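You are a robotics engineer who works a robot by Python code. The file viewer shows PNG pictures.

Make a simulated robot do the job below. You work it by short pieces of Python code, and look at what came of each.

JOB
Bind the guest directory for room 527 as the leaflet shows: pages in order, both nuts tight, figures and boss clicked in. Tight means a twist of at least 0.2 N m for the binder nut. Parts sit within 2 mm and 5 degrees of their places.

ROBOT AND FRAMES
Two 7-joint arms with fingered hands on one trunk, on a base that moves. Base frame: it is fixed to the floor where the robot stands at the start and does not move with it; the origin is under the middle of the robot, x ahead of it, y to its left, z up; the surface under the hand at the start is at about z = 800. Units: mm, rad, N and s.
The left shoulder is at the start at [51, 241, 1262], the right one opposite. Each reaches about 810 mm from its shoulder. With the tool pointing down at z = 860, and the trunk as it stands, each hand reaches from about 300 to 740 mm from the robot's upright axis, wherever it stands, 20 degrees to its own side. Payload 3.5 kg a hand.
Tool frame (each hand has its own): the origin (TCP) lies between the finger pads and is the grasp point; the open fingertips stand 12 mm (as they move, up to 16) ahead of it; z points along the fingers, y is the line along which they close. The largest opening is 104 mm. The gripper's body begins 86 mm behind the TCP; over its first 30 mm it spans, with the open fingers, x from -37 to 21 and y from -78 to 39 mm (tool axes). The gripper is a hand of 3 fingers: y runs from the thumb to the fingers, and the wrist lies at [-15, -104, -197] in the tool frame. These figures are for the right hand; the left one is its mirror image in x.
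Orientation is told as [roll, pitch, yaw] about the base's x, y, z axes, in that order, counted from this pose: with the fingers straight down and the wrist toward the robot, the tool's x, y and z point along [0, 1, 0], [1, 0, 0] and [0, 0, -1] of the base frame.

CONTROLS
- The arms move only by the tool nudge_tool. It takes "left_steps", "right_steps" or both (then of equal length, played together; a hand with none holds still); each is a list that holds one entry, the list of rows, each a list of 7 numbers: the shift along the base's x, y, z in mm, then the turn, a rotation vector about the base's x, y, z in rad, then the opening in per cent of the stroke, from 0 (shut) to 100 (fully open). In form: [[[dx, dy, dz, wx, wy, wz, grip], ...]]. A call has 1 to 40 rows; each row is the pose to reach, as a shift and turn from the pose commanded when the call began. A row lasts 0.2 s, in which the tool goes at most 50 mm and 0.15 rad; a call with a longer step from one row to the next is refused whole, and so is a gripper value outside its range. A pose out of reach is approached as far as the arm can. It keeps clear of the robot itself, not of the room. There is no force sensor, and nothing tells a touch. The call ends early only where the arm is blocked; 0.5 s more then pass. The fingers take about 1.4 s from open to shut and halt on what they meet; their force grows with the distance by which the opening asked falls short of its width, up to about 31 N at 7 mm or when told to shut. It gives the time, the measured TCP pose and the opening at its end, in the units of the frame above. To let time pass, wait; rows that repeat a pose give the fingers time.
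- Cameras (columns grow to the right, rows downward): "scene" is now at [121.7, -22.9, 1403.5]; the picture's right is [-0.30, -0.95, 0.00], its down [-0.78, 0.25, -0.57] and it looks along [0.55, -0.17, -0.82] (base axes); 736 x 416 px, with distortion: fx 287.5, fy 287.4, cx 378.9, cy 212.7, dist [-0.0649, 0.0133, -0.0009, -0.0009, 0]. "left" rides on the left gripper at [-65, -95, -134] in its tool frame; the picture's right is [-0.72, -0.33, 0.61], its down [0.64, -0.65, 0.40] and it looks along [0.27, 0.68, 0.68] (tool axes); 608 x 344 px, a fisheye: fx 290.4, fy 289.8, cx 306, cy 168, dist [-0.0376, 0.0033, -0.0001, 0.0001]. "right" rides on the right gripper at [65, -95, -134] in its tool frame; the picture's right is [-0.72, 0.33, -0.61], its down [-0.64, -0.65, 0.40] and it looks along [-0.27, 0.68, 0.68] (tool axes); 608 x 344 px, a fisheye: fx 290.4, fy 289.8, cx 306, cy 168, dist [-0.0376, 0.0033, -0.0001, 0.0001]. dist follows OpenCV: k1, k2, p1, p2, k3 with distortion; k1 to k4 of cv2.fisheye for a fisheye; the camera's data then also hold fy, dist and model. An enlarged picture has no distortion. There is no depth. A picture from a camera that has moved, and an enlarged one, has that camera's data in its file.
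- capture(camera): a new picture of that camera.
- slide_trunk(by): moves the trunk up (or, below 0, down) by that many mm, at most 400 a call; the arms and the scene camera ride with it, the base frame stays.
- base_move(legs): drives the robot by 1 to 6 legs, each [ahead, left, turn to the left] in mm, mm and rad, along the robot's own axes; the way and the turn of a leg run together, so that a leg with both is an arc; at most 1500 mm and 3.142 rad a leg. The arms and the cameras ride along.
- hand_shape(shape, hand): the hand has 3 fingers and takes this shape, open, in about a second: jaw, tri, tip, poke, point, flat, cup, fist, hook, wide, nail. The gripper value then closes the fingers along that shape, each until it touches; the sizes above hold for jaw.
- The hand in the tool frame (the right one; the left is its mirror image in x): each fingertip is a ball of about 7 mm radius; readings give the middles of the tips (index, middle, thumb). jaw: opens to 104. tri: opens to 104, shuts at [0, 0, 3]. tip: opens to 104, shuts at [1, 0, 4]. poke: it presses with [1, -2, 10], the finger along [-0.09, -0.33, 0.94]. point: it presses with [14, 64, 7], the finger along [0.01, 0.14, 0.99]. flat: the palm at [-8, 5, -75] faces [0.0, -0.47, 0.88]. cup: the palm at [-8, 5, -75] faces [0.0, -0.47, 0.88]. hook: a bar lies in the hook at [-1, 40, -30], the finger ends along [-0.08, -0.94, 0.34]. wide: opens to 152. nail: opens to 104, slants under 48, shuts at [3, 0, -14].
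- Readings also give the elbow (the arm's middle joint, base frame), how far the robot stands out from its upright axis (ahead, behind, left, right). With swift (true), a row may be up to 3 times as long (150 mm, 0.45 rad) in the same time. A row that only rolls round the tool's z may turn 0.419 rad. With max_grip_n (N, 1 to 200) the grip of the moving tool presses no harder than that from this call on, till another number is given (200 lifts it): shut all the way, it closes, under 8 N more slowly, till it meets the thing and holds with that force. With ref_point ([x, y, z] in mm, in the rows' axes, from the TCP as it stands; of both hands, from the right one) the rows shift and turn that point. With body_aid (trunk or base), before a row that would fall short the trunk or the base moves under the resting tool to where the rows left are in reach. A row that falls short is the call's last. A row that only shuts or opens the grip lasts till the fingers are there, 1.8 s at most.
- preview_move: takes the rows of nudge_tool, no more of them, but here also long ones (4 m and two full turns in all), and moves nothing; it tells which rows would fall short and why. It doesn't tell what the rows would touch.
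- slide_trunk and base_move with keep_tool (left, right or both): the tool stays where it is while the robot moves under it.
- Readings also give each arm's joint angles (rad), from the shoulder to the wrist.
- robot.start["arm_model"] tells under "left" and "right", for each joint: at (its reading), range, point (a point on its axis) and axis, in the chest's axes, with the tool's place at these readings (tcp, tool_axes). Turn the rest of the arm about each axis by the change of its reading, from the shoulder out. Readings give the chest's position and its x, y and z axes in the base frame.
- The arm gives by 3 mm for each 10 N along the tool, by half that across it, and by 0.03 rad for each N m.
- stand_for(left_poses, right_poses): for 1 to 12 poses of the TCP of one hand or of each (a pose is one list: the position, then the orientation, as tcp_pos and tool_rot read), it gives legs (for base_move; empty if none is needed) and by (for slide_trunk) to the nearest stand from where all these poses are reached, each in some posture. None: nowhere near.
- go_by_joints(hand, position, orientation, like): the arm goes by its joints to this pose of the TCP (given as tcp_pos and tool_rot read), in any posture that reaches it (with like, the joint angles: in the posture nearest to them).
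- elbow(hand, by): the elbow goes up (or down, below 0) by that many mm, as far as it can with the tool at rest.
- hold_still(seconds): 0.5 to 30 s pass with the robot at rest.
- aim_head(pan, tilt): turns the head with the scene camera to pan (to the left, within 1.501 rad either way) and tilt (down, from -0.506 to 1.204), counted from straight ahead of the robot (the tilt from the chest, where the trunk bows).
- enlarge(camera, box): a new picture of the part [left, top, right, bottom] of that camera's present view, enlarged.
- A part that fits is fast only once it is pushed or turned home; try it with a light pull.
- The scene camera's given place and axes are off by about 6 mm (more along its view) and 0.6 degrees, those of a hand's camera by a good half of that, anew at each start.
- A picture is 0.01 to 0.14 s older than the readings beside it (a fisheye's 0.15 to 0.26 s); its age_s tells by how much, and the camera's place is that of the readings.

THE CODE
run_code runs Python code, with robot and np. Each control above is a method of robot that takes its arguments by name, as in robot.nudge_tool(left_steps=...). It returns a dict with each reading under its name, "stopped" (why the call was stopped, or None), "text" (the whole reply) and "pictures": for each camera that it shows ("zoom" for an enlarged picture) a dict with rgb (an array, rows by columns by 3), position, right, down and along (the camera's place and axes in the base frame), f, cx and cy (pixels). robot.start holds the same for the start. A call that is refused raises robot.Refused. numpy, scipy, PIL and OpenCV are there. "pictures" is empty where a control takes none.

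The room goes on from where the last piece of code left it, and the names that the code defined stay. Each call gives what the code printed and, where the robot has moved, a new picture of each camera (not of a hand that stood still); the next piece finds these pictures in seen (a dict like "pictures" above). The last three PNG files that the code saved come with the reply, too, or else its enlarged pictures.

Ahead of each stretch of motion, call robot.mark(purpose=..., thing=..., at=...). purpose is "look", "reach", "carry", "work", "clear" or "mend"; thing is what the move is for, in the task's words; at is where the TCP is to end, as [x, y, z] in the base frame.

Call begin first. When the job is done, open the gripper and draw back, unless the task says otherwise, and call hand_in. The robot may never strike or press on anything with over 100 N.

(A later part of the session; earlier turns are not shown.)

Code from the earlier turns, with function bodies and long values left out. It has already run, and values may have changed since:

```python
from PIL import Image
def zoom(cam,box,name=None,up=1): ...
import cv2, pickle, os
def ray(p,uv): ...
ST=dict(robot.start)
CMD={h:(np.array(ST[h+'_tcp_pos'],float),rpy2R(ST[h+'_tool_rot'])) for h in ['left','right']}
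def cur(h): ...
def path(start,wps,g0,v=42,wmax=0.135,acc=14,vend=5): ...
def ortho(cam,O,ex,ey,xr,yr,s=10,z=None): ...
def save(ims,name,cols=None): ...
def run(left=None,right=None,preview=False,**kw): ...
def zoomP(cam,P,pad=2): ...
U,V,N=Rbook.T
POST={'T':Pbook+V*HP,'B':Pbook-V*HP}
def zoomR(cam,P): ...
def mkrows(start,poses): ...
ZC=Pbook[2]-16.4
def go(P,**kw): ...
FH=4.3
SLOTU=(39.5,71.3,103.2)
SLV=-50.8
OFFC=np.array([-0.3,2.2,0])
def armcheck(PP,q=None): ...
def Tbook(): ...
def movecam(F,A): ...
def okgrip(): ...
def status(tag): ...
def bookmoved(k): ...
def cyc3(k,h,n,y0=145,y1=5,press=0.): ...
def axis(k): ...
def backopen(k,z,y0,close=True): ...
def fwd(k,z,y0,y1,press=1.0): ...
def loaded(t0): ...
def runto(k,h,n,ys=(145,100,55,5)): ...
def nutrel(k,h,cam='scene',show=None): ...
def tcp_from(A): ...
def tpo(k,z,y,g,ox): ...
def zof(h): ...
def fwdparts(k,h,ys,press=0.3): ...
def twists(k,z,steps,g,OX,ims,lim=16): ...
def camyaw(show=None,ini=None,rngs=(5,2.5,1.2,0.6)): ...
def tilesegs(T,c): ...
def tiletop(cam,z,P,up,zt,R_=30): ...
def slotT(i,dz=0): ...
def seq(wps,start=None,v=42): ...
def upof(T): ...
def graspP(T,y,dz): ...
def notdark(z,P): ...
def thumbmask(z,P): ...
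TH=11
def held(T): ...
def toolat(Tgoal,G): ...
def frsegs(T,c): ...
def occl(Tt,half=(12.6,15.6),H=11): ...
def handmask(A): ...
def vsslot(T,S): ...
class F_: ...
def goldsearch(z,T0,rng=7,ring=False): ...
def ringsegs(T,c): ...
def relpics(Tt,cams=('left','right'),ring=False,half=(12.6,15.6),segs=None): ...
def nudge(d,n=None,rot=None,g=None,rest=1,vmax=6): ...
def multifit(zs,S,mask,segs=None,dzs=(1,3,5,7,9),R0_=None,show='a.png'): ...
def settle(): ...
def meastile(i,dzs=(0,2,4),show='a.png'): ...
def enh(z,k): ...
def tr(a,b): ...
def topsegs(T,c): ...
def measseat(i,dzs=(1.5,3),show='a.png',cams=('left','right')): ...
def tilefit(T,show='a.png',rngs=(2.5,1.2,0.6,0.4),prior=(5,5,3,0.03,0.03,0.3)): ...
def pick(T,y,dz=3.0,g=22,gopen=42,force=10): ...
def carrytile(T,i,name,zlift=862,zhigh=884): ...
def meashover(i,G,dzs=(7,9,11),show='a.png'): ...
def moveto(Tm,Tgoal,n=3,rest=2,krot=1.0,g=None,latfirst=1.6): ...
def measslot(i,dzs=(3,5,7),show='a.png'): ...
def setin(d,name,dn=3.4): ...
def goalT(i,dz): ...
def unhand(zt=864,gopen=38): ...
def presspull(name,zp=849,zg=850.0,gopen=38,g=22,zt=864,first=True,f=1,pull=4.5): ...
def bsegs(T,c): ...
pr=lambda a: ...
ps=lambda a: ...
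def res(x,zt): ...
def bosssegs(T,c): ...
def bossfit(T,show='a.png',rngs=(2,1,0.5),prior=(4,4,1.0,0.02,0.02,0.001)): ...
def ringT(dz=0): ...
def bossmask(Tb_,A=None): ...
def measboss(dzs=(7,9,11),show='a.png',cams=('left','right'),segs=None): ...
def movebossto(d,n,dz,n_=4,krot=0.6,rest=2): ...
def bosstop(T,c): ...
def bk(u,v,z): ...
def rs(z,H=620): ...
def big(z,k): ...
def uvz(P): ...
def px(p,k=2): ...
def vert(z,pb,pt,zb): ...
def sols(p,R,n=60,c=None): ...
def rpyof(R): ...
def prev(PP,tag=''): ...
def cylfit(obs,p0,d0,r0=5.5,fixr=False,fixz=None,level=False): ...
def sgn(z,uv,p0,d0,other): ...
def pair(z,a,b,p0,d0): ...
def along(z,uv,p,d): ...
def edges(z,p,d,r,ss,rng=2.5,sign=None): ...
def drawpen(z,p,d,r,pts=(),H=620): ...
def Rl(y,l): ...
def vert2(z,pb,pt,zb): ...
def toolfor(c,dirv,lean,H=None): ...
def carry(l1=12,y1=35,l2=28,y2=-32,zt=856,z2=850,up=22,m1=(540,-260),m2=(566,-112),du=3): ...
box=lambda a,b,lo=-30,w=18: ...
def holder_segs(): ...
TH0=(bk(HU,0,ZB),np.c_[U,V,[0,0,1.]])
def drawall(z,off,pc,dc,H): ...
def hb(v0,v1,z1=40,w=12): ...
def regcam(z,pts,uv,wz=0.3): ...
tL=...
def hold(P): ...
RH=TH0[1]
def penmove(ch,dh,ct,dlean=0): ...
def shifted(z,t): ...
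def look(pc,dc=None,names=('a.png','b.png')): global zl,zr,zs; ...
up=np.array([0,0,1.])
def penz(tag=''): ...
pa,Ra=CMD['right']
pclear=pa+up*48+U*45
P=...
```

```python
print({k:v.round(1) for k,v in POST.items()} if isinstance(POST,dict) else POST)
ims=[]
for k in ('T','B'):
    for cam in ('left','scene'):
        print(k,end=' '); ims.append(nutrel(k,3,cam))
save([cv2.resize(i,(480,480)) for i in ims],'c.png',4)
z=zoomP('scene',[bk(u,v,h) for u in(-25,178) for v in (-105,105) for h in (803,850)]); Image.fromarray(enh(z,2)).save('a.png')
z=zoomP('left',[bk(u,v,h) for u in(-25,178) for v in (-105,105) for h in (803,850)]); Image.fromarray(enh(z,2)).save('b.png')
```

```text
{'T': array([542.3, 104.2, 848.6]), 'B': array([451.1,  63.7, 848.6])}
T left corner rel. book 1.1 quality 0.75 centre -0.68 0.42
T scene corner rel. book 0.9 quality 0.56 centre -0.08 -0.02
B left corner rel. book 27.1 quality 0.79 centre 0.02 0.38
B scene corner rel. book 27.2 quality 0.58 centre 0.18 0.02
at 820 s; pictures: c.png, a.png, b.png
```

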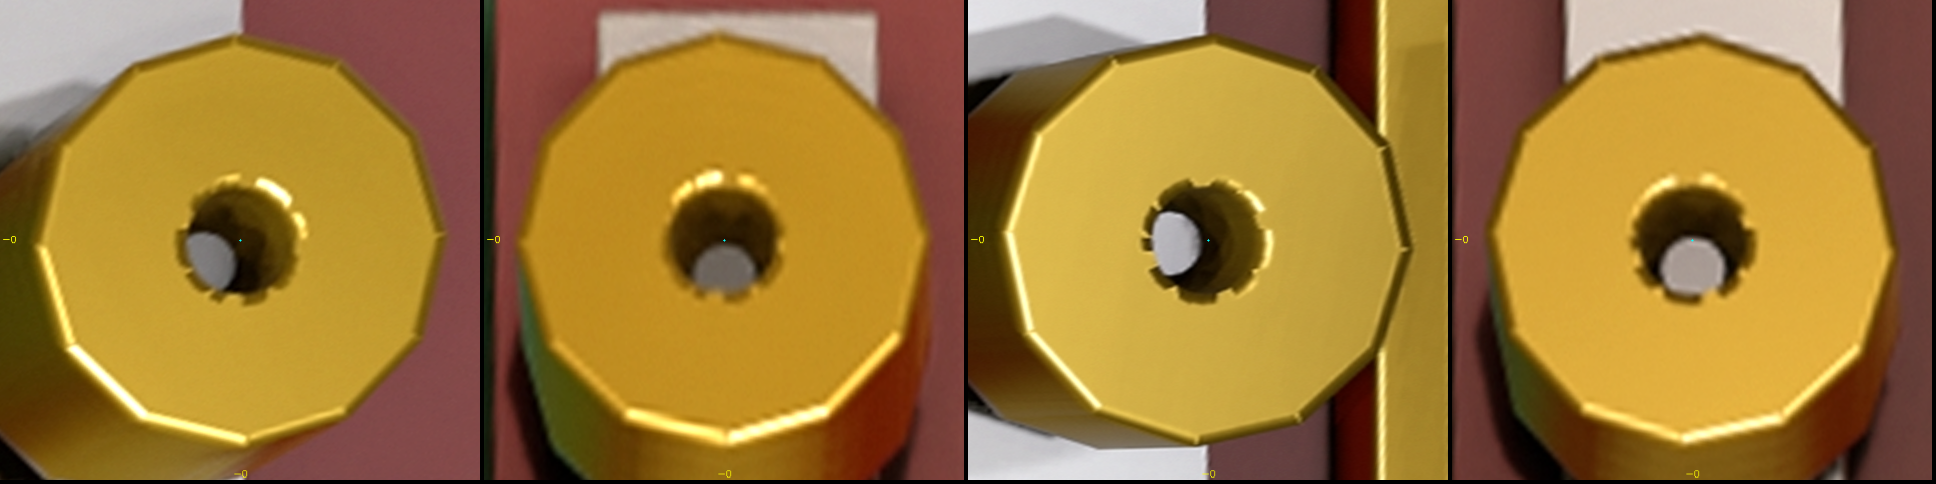

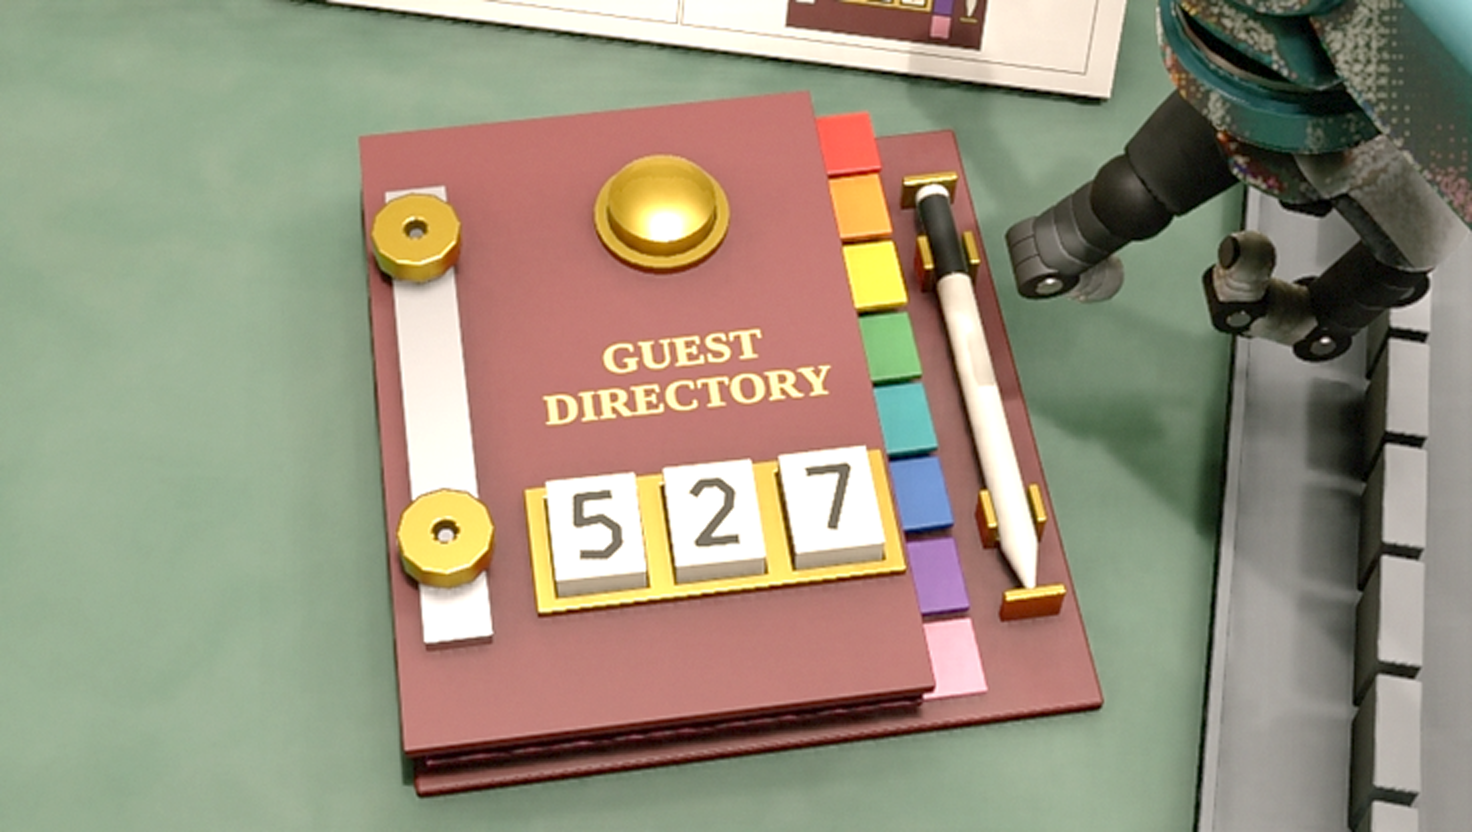

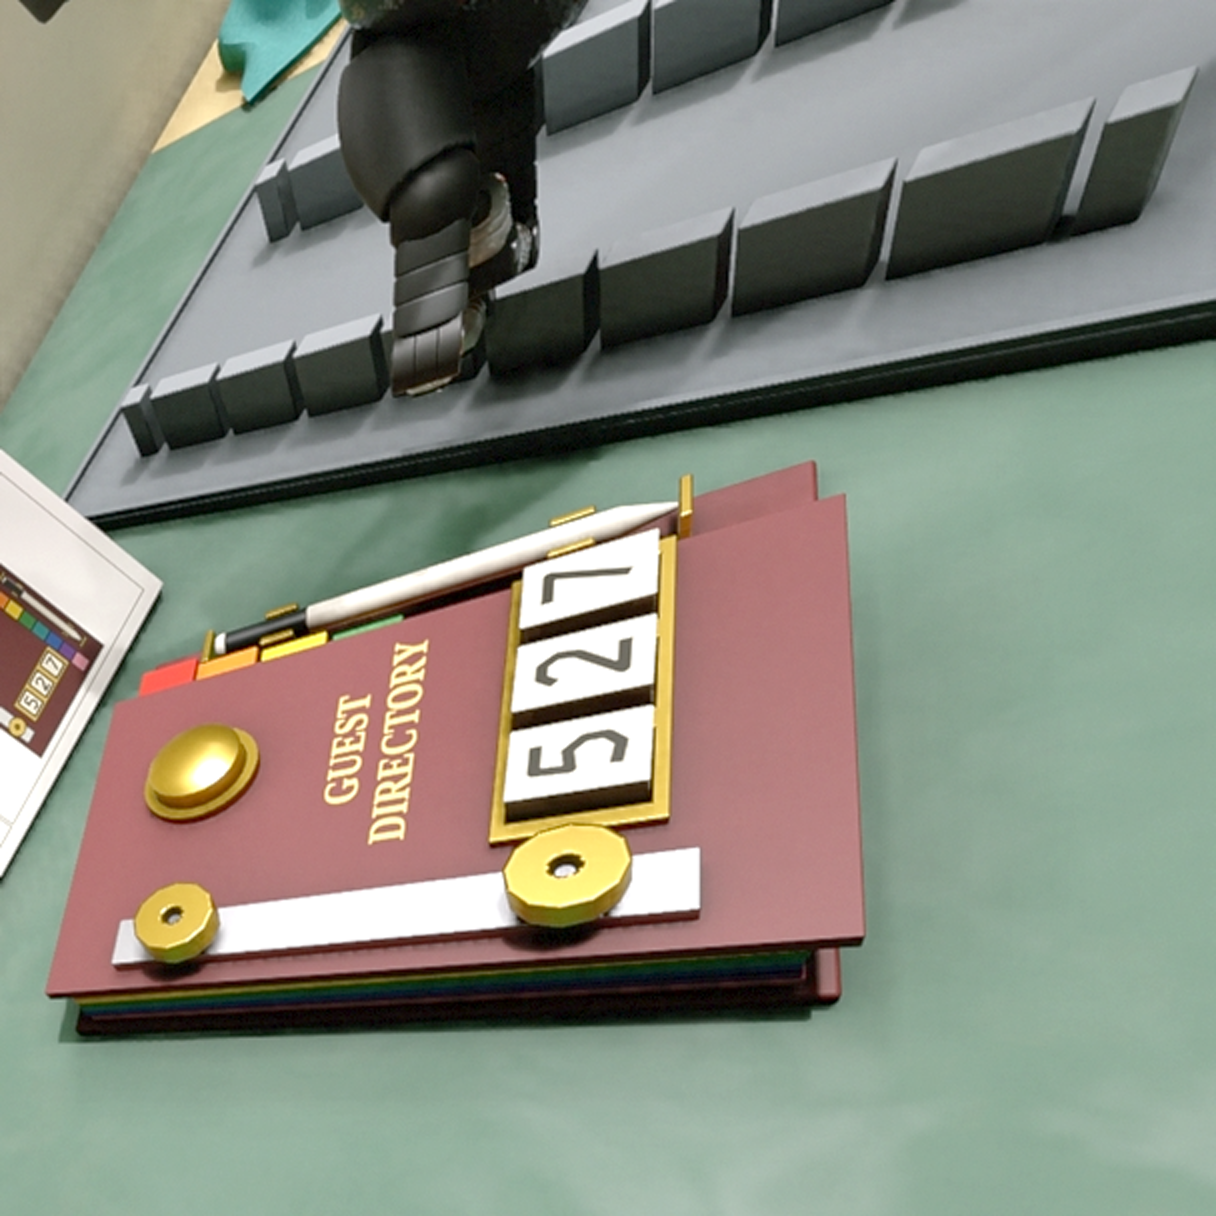

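```python
z=zoom('scene',[378,152,432,190]); Image.fromarray(enh(z,2)).save('c.png')
# bar edge direction relative to U,V in both fixed cameras
for cam in ('scene','left'):
    O=bk(0,0,838.5); im=ortho(cam,O,U,V,(-15,15),(-32,32),12).astype(float).min(2); im=cv2.GaussianBlur(im,(0,0),1.5); g=np.gradient(im,axis=1); ys=32-(np.arange(im.shape[0])+.5)/12
    for nm,x in (('L',g[:,:180].argmax(1)),('R',180+g[:,180:].argmin(1))):
        c=np.polyfit(ys,(x+.5)/12-15,1); print(cam,nm,'bar edge turn',round(-np.degrees(c[0]),2),'at',round(c[1],2))
```

```text
scene L bar edge turn 0.11 at -8.39
scene R bar edge turn 0.07 at 9.23
left L bar edge turn 0.29 at -8.53
left R bar edge turn 0.24 at 9.09
at 820 s; pictures: c.png
```

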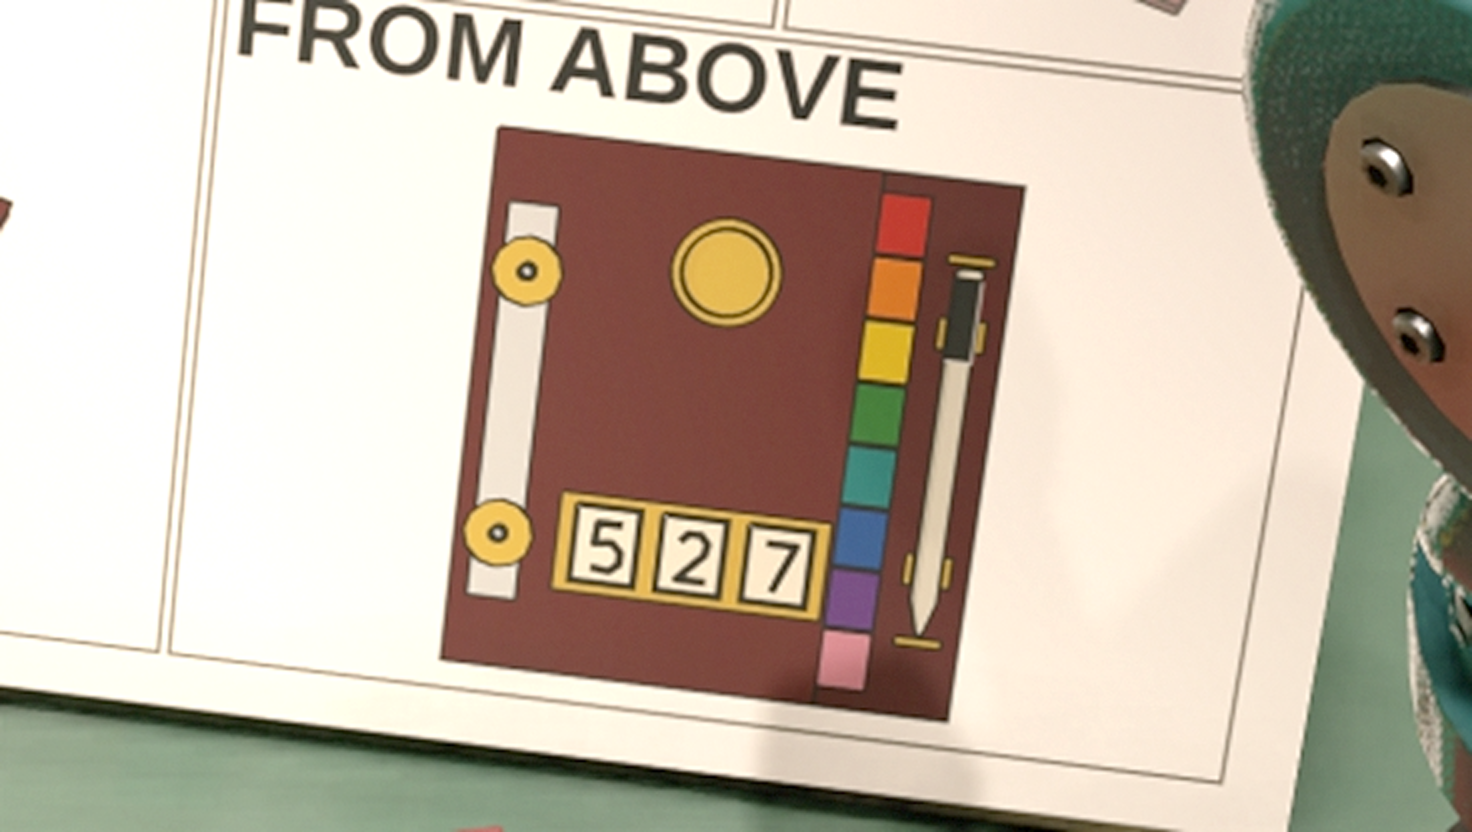

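```python
ims=[]
for i in range(3):
    try:
        d,w,Tm=measseat(i,cams=('left','scene'),show='a.png'); ims.append(np.array(Image.open('a.png').convert('RGB')))
    except Exception as e: print(i,repr(e))
if ims: save([cv2.resize(i,None,fx=0.7,fy=0.7) for i in ims],'c.png',1)
try: measboss((-1,0,1),segs=bosstop,cams=('left','right'))
except Exception as e: print(repr(e))
```

```text
1.5 171 edgefit n [132, 132] inl 0.86 med 0.07 [-0.02 -0.12  3.34]
3 170 edgefit n [132, 132] inl 0.86 med 0.061 [-0.02 -0.13  3.34]
bottom vs slot floor (u,v,z) [0.22 0.09 3.36] rot(u,v,z) [ 1.15 -1.31 -0.64]
1.5 168 edgefit n [121, 132] inl 0.85 med 0.069 [0.18 0.02 2.81]
3 169 edgefit n [121, 132] inl 0.85 med 0.067 [0.17 0.02 2.81]
bottom vs slot floor (u,v,z) [0.44 0.19 2.8 ] rot(u,v,z) [ 0.87 -1.34 -0.92]
1.5 182 edgefit n [132, 132] inl 0.92 med 0.067 [-0.54 -0.21  3.4 ]
3 183 edgefit n [132, 132] inl 0.92 med 0.061 [-0.55 -0.21  3.4 ]
bottom vs slot floor (u,v,z) [-0.34  0.01  3.41] rot(u,v,z) [ 1.17 -1.12  0.35]
left edgefit n [120] inl 0.98 med 0.006 ring seen at [0.5  0.49 0.03]
right edgefit n [121] inl 1.0 med 0.058 ring seen at [0.49 1.89 0.6 ]
-1 87 edgefit n [65, 64] inl 0.9 med 0.066 [-0.06 -0.04 -0.13]
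0 87 edgefit n [65, 64] inl 0.9 med 0.068 [-0.06 -0.03 -0.12]
1 85 edgefit n [65, 64] inl 0.9 med 0.064 [-0.06 -0.03 -0.11]
boss bottom vs ring (u,v,z) [-0.02 -0.07 -0.12] lean u,v [-0.22  0.18]
at 820 s; pictures: c.png, b.png, a.png
```

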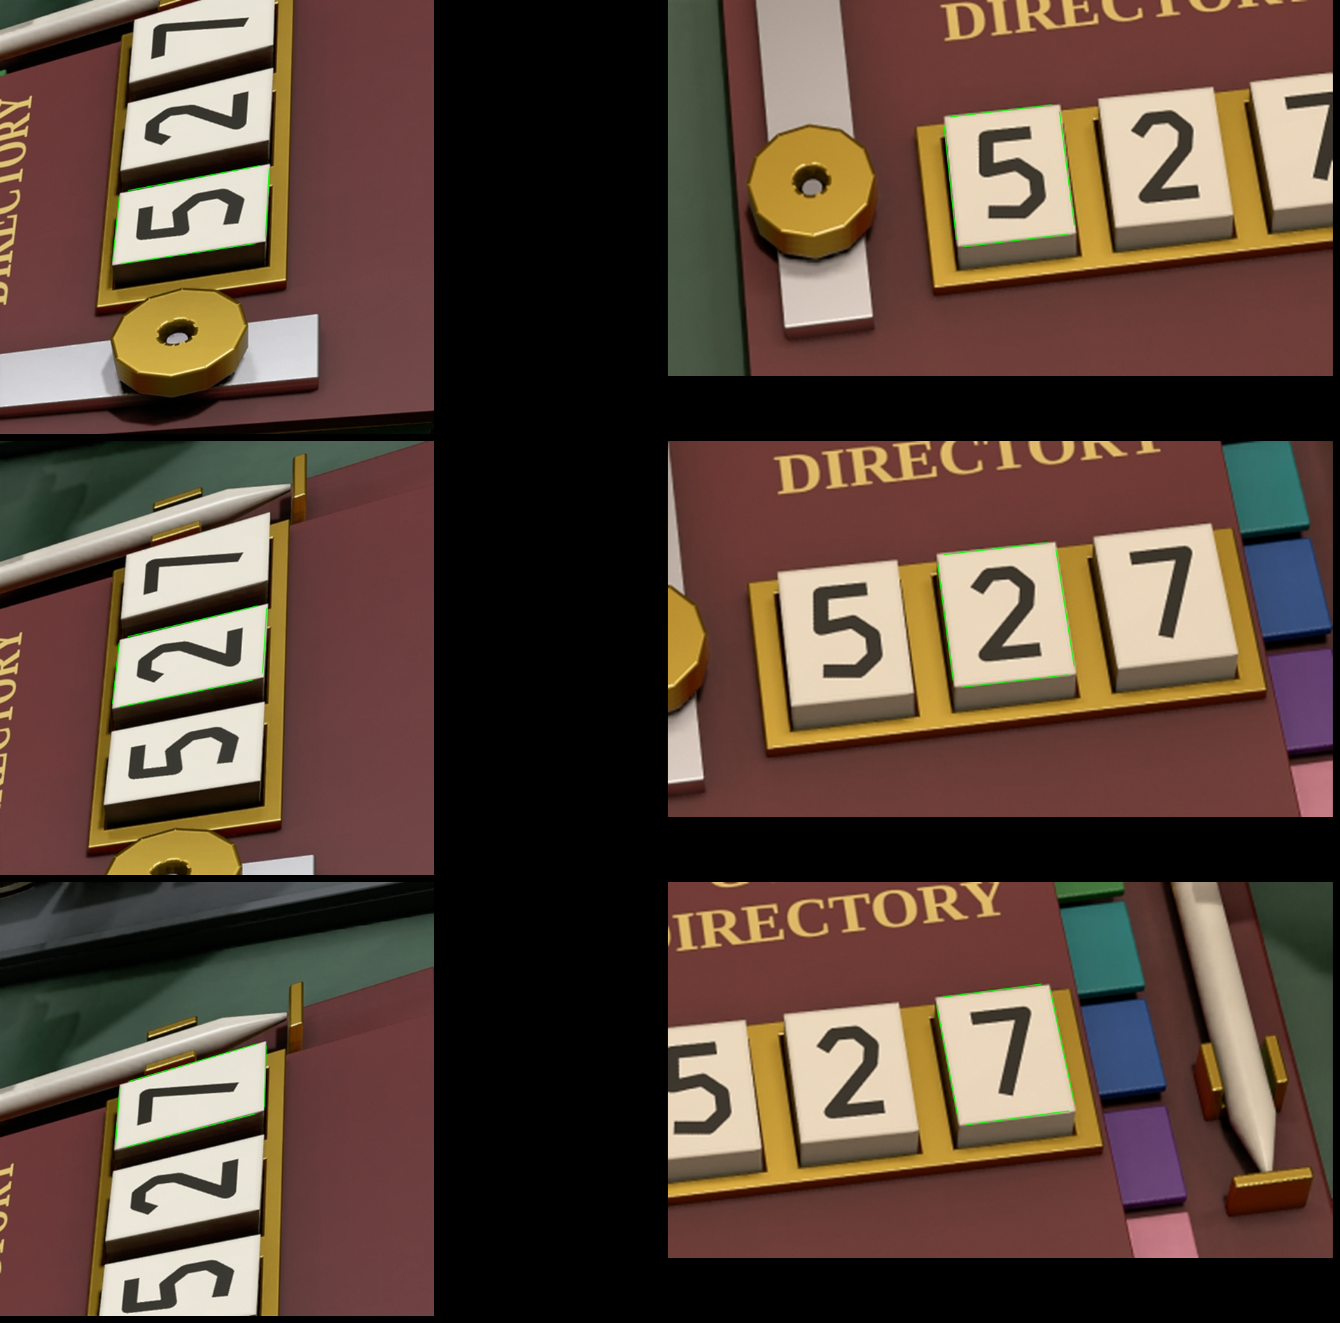

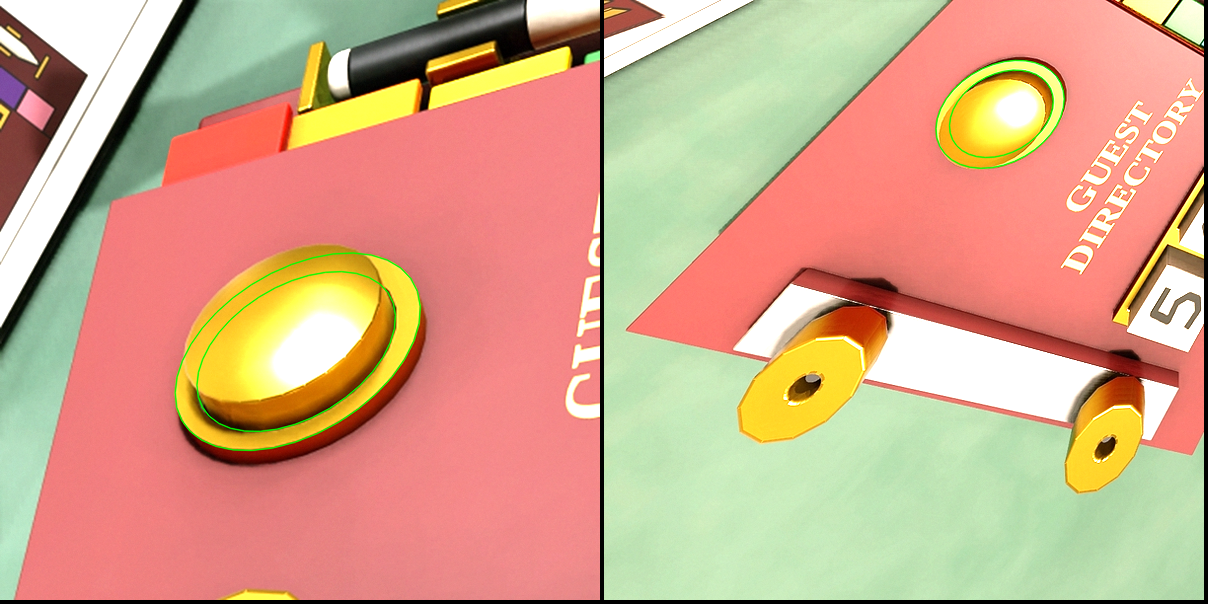

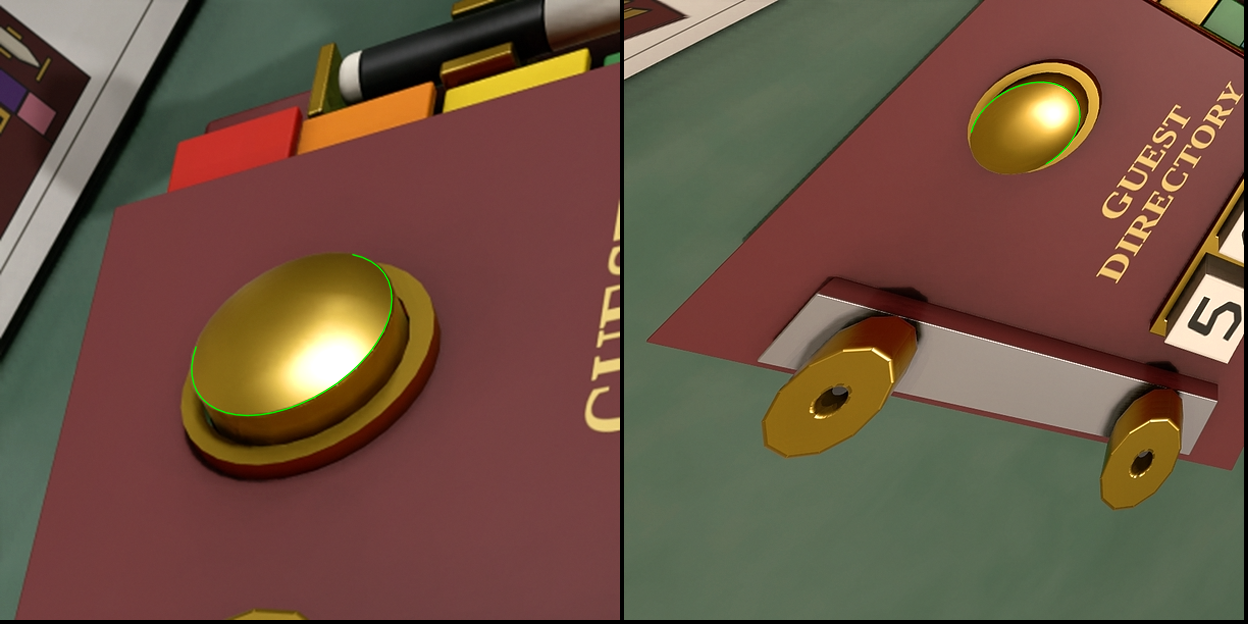

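```python
print(SLOTU,SLV,TH,FH,ZC,OFFC); 
Tc=slotT(1)[0]
pts=[Tc+U*a+V*b+[0,0,h] for a in(-54,54) for b in (-20,20) for h in (-12,5)]
zs=zoomP('scene',pts); zl=zoomP('left',pts); zr=zoomR('right',pts)
Image.fromarray(enh(zs,2.5)).save('a.png'); Image.fromarray(enh(zl,2)).save('b.png'); Image.fromarray(enh(zr,2)).save('c.png')
```

```text
(39.5, 71.3, 103.2) -50.8 11 4.3 832.1754736808167 [-0.3  2.2  0. ]
at 820 s; pictures: a.png, b.png, c.png
```

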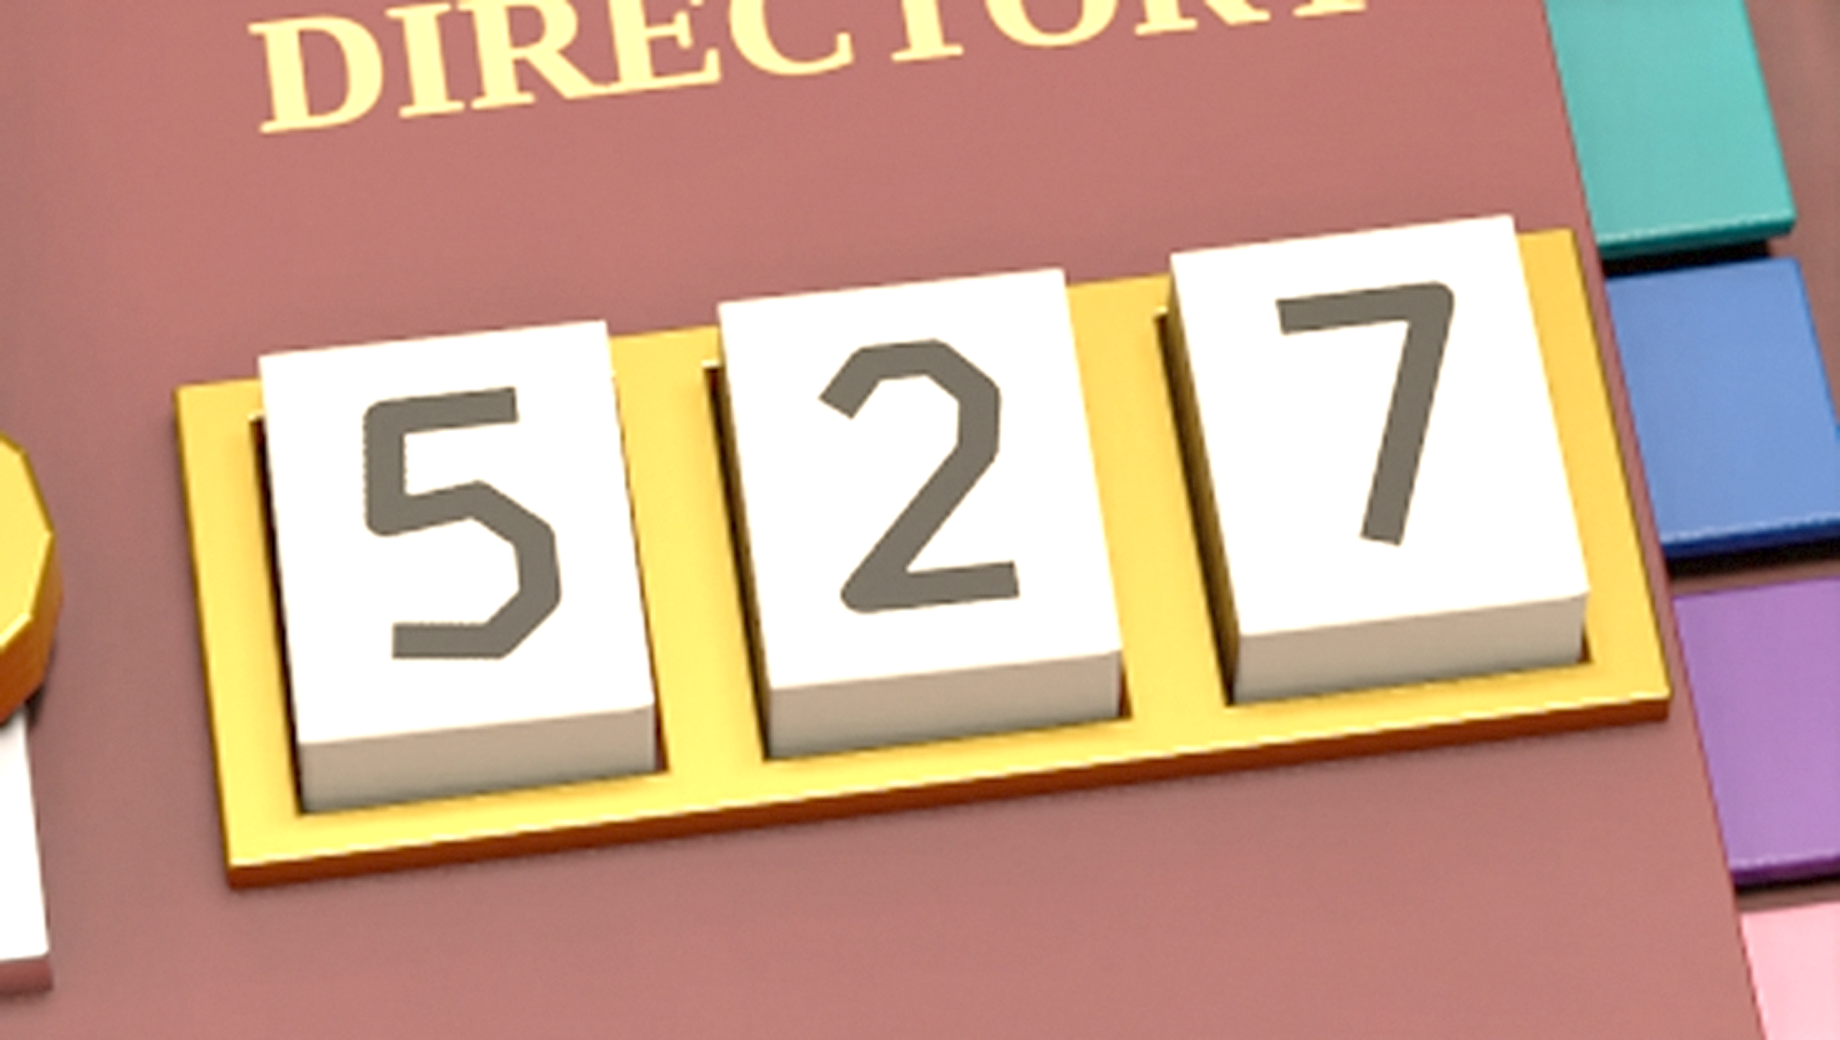

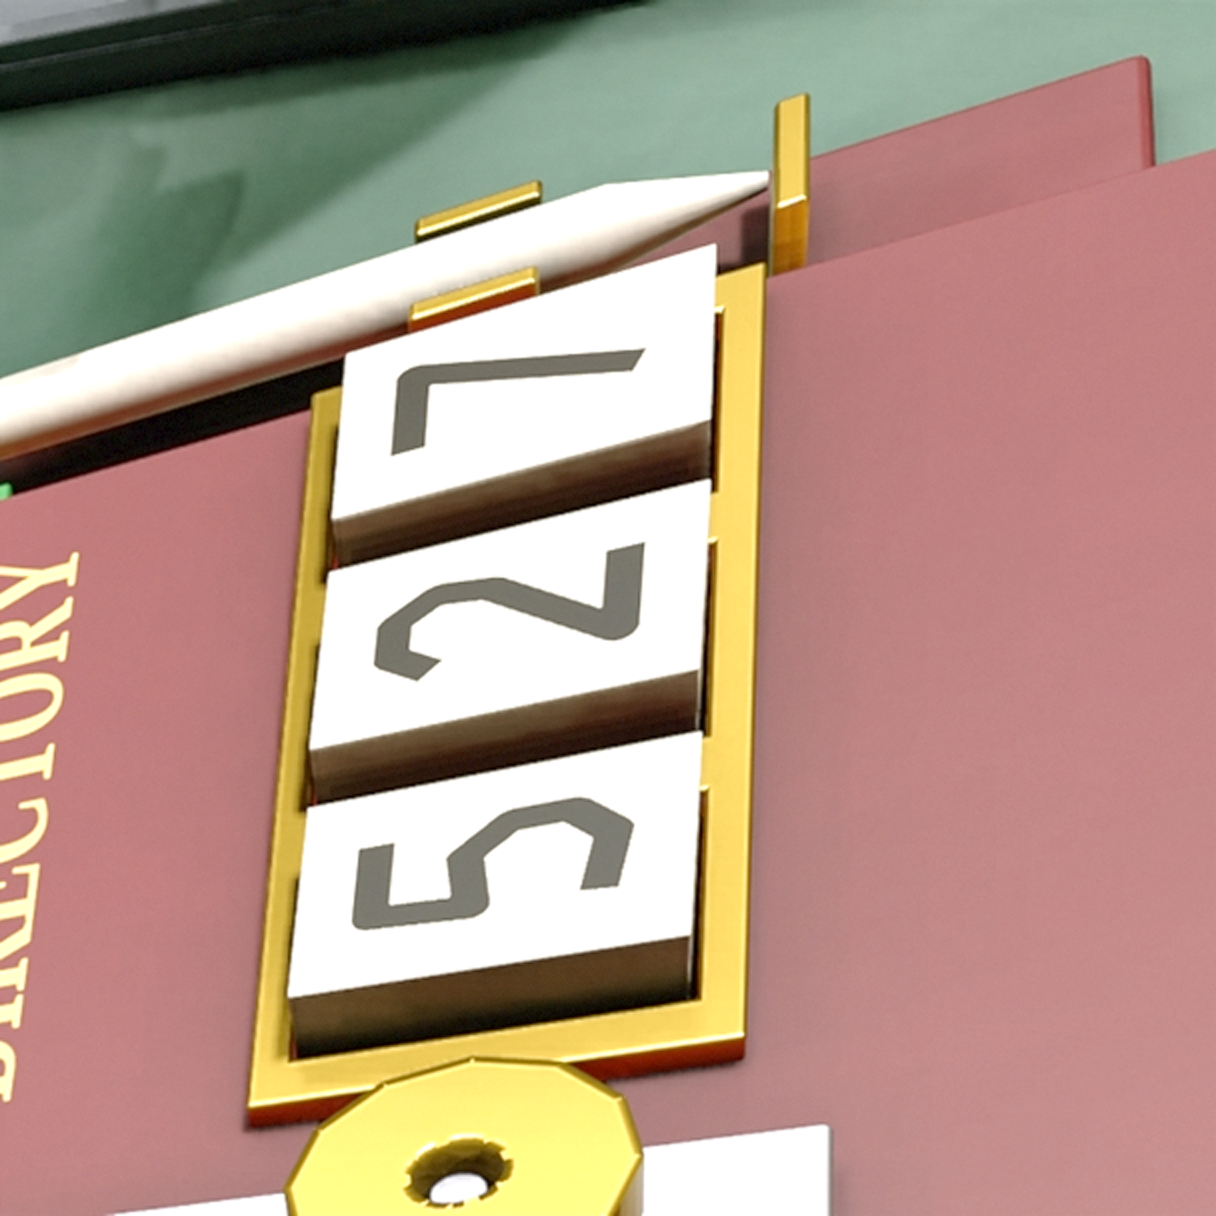

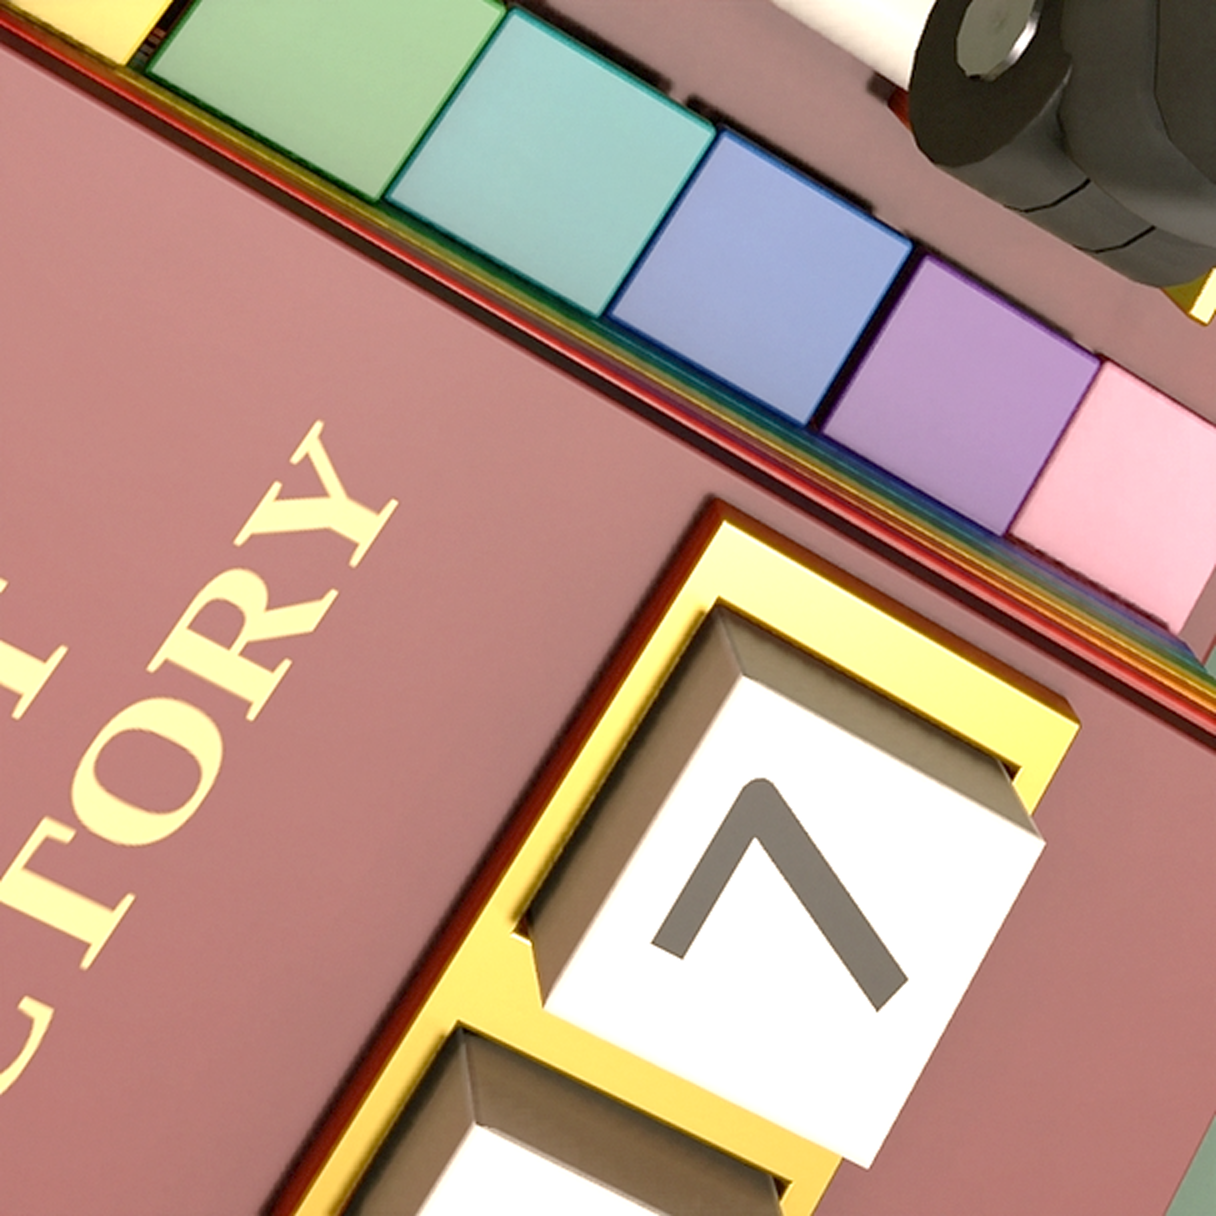

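```python
pa,Ra=CMD['right']
ok=False
for pe_,ye in (((540,-215,925),-10),((560,-200,915),0),((560,-230,910),10)):
    pe_=np.array(pe_,float); P=path((pa,Ra),[dict(p=pe_,R=Rl(ye,10),g=100)],40,v=40); P+=[P[-1]]
    if run(right=mkrows(CMD['right'],P),preview=True): ok=True; break
armcheck(P)
if ok:
    robot.mark(purpose='clear',thing='guest directory',at=[float(x) for x in pe_]); go(P)
    z=zoomP('scene',[bk(u,v,h) for u in(-25,178) for v in (-105,105) for h in (803,850)]); Image.fromarray(enh(z,2)).save('a.png')
    for k in ('T','B'): nutrel(k,3,'left')
    penz('final')
```

```text
11 rows; every row is in reach
left clear 256 leaflet 116 ik err 1.3 max joint speed 0.4 min|q6| 1.75 q end [ 0.12  1.05 -0.35  2.37  0.52 -1.75  1.54] elbow [ 413. -490. 1106.]
right t 822.2 tcp [ 540.4 -215.1  925. ] err [ 0.4 -0.1  0. ] mrad [-1.  2.  6.] w 95.7 q [ 0.11  1.04 -0.34  2.36  0.51 -1.75  1.52] elb [414.2, -489.5, 1101.0] chestz 1265.3 stop None
left corner rel. book 1.1 quality 0.75 centre -0.57 0.48
left corner rel. book 27.1 quality 0.81 centre 0.12 0.42
final left cam: upper edge off 0.27 (mm, as height)
at 828 s; pictures: scene, right, a.png
```

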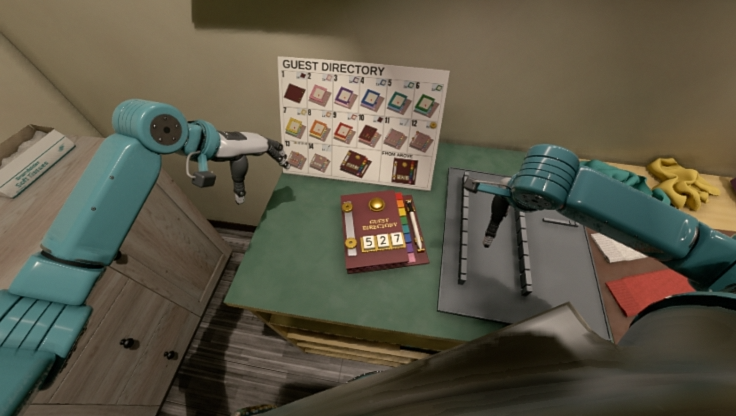

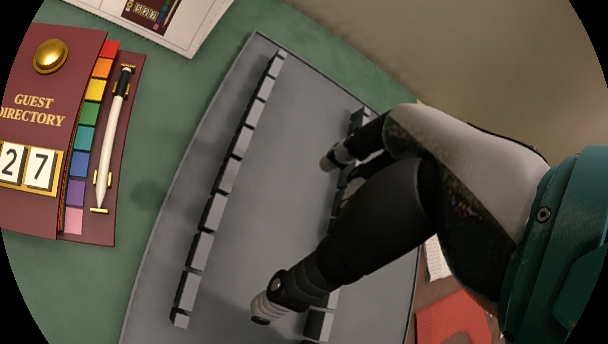

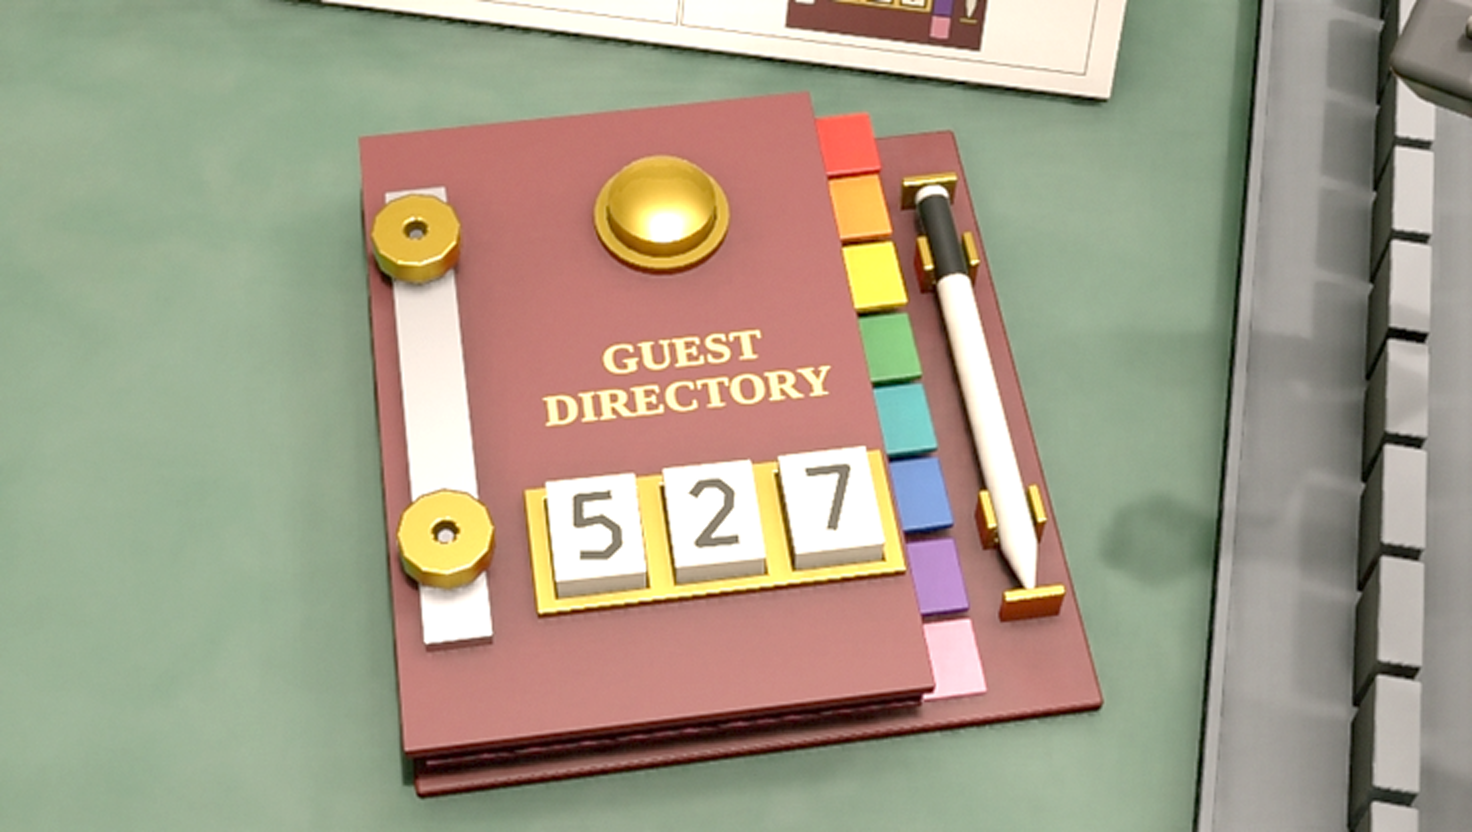

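Request:
hand_in()

```text
Handed in.
```

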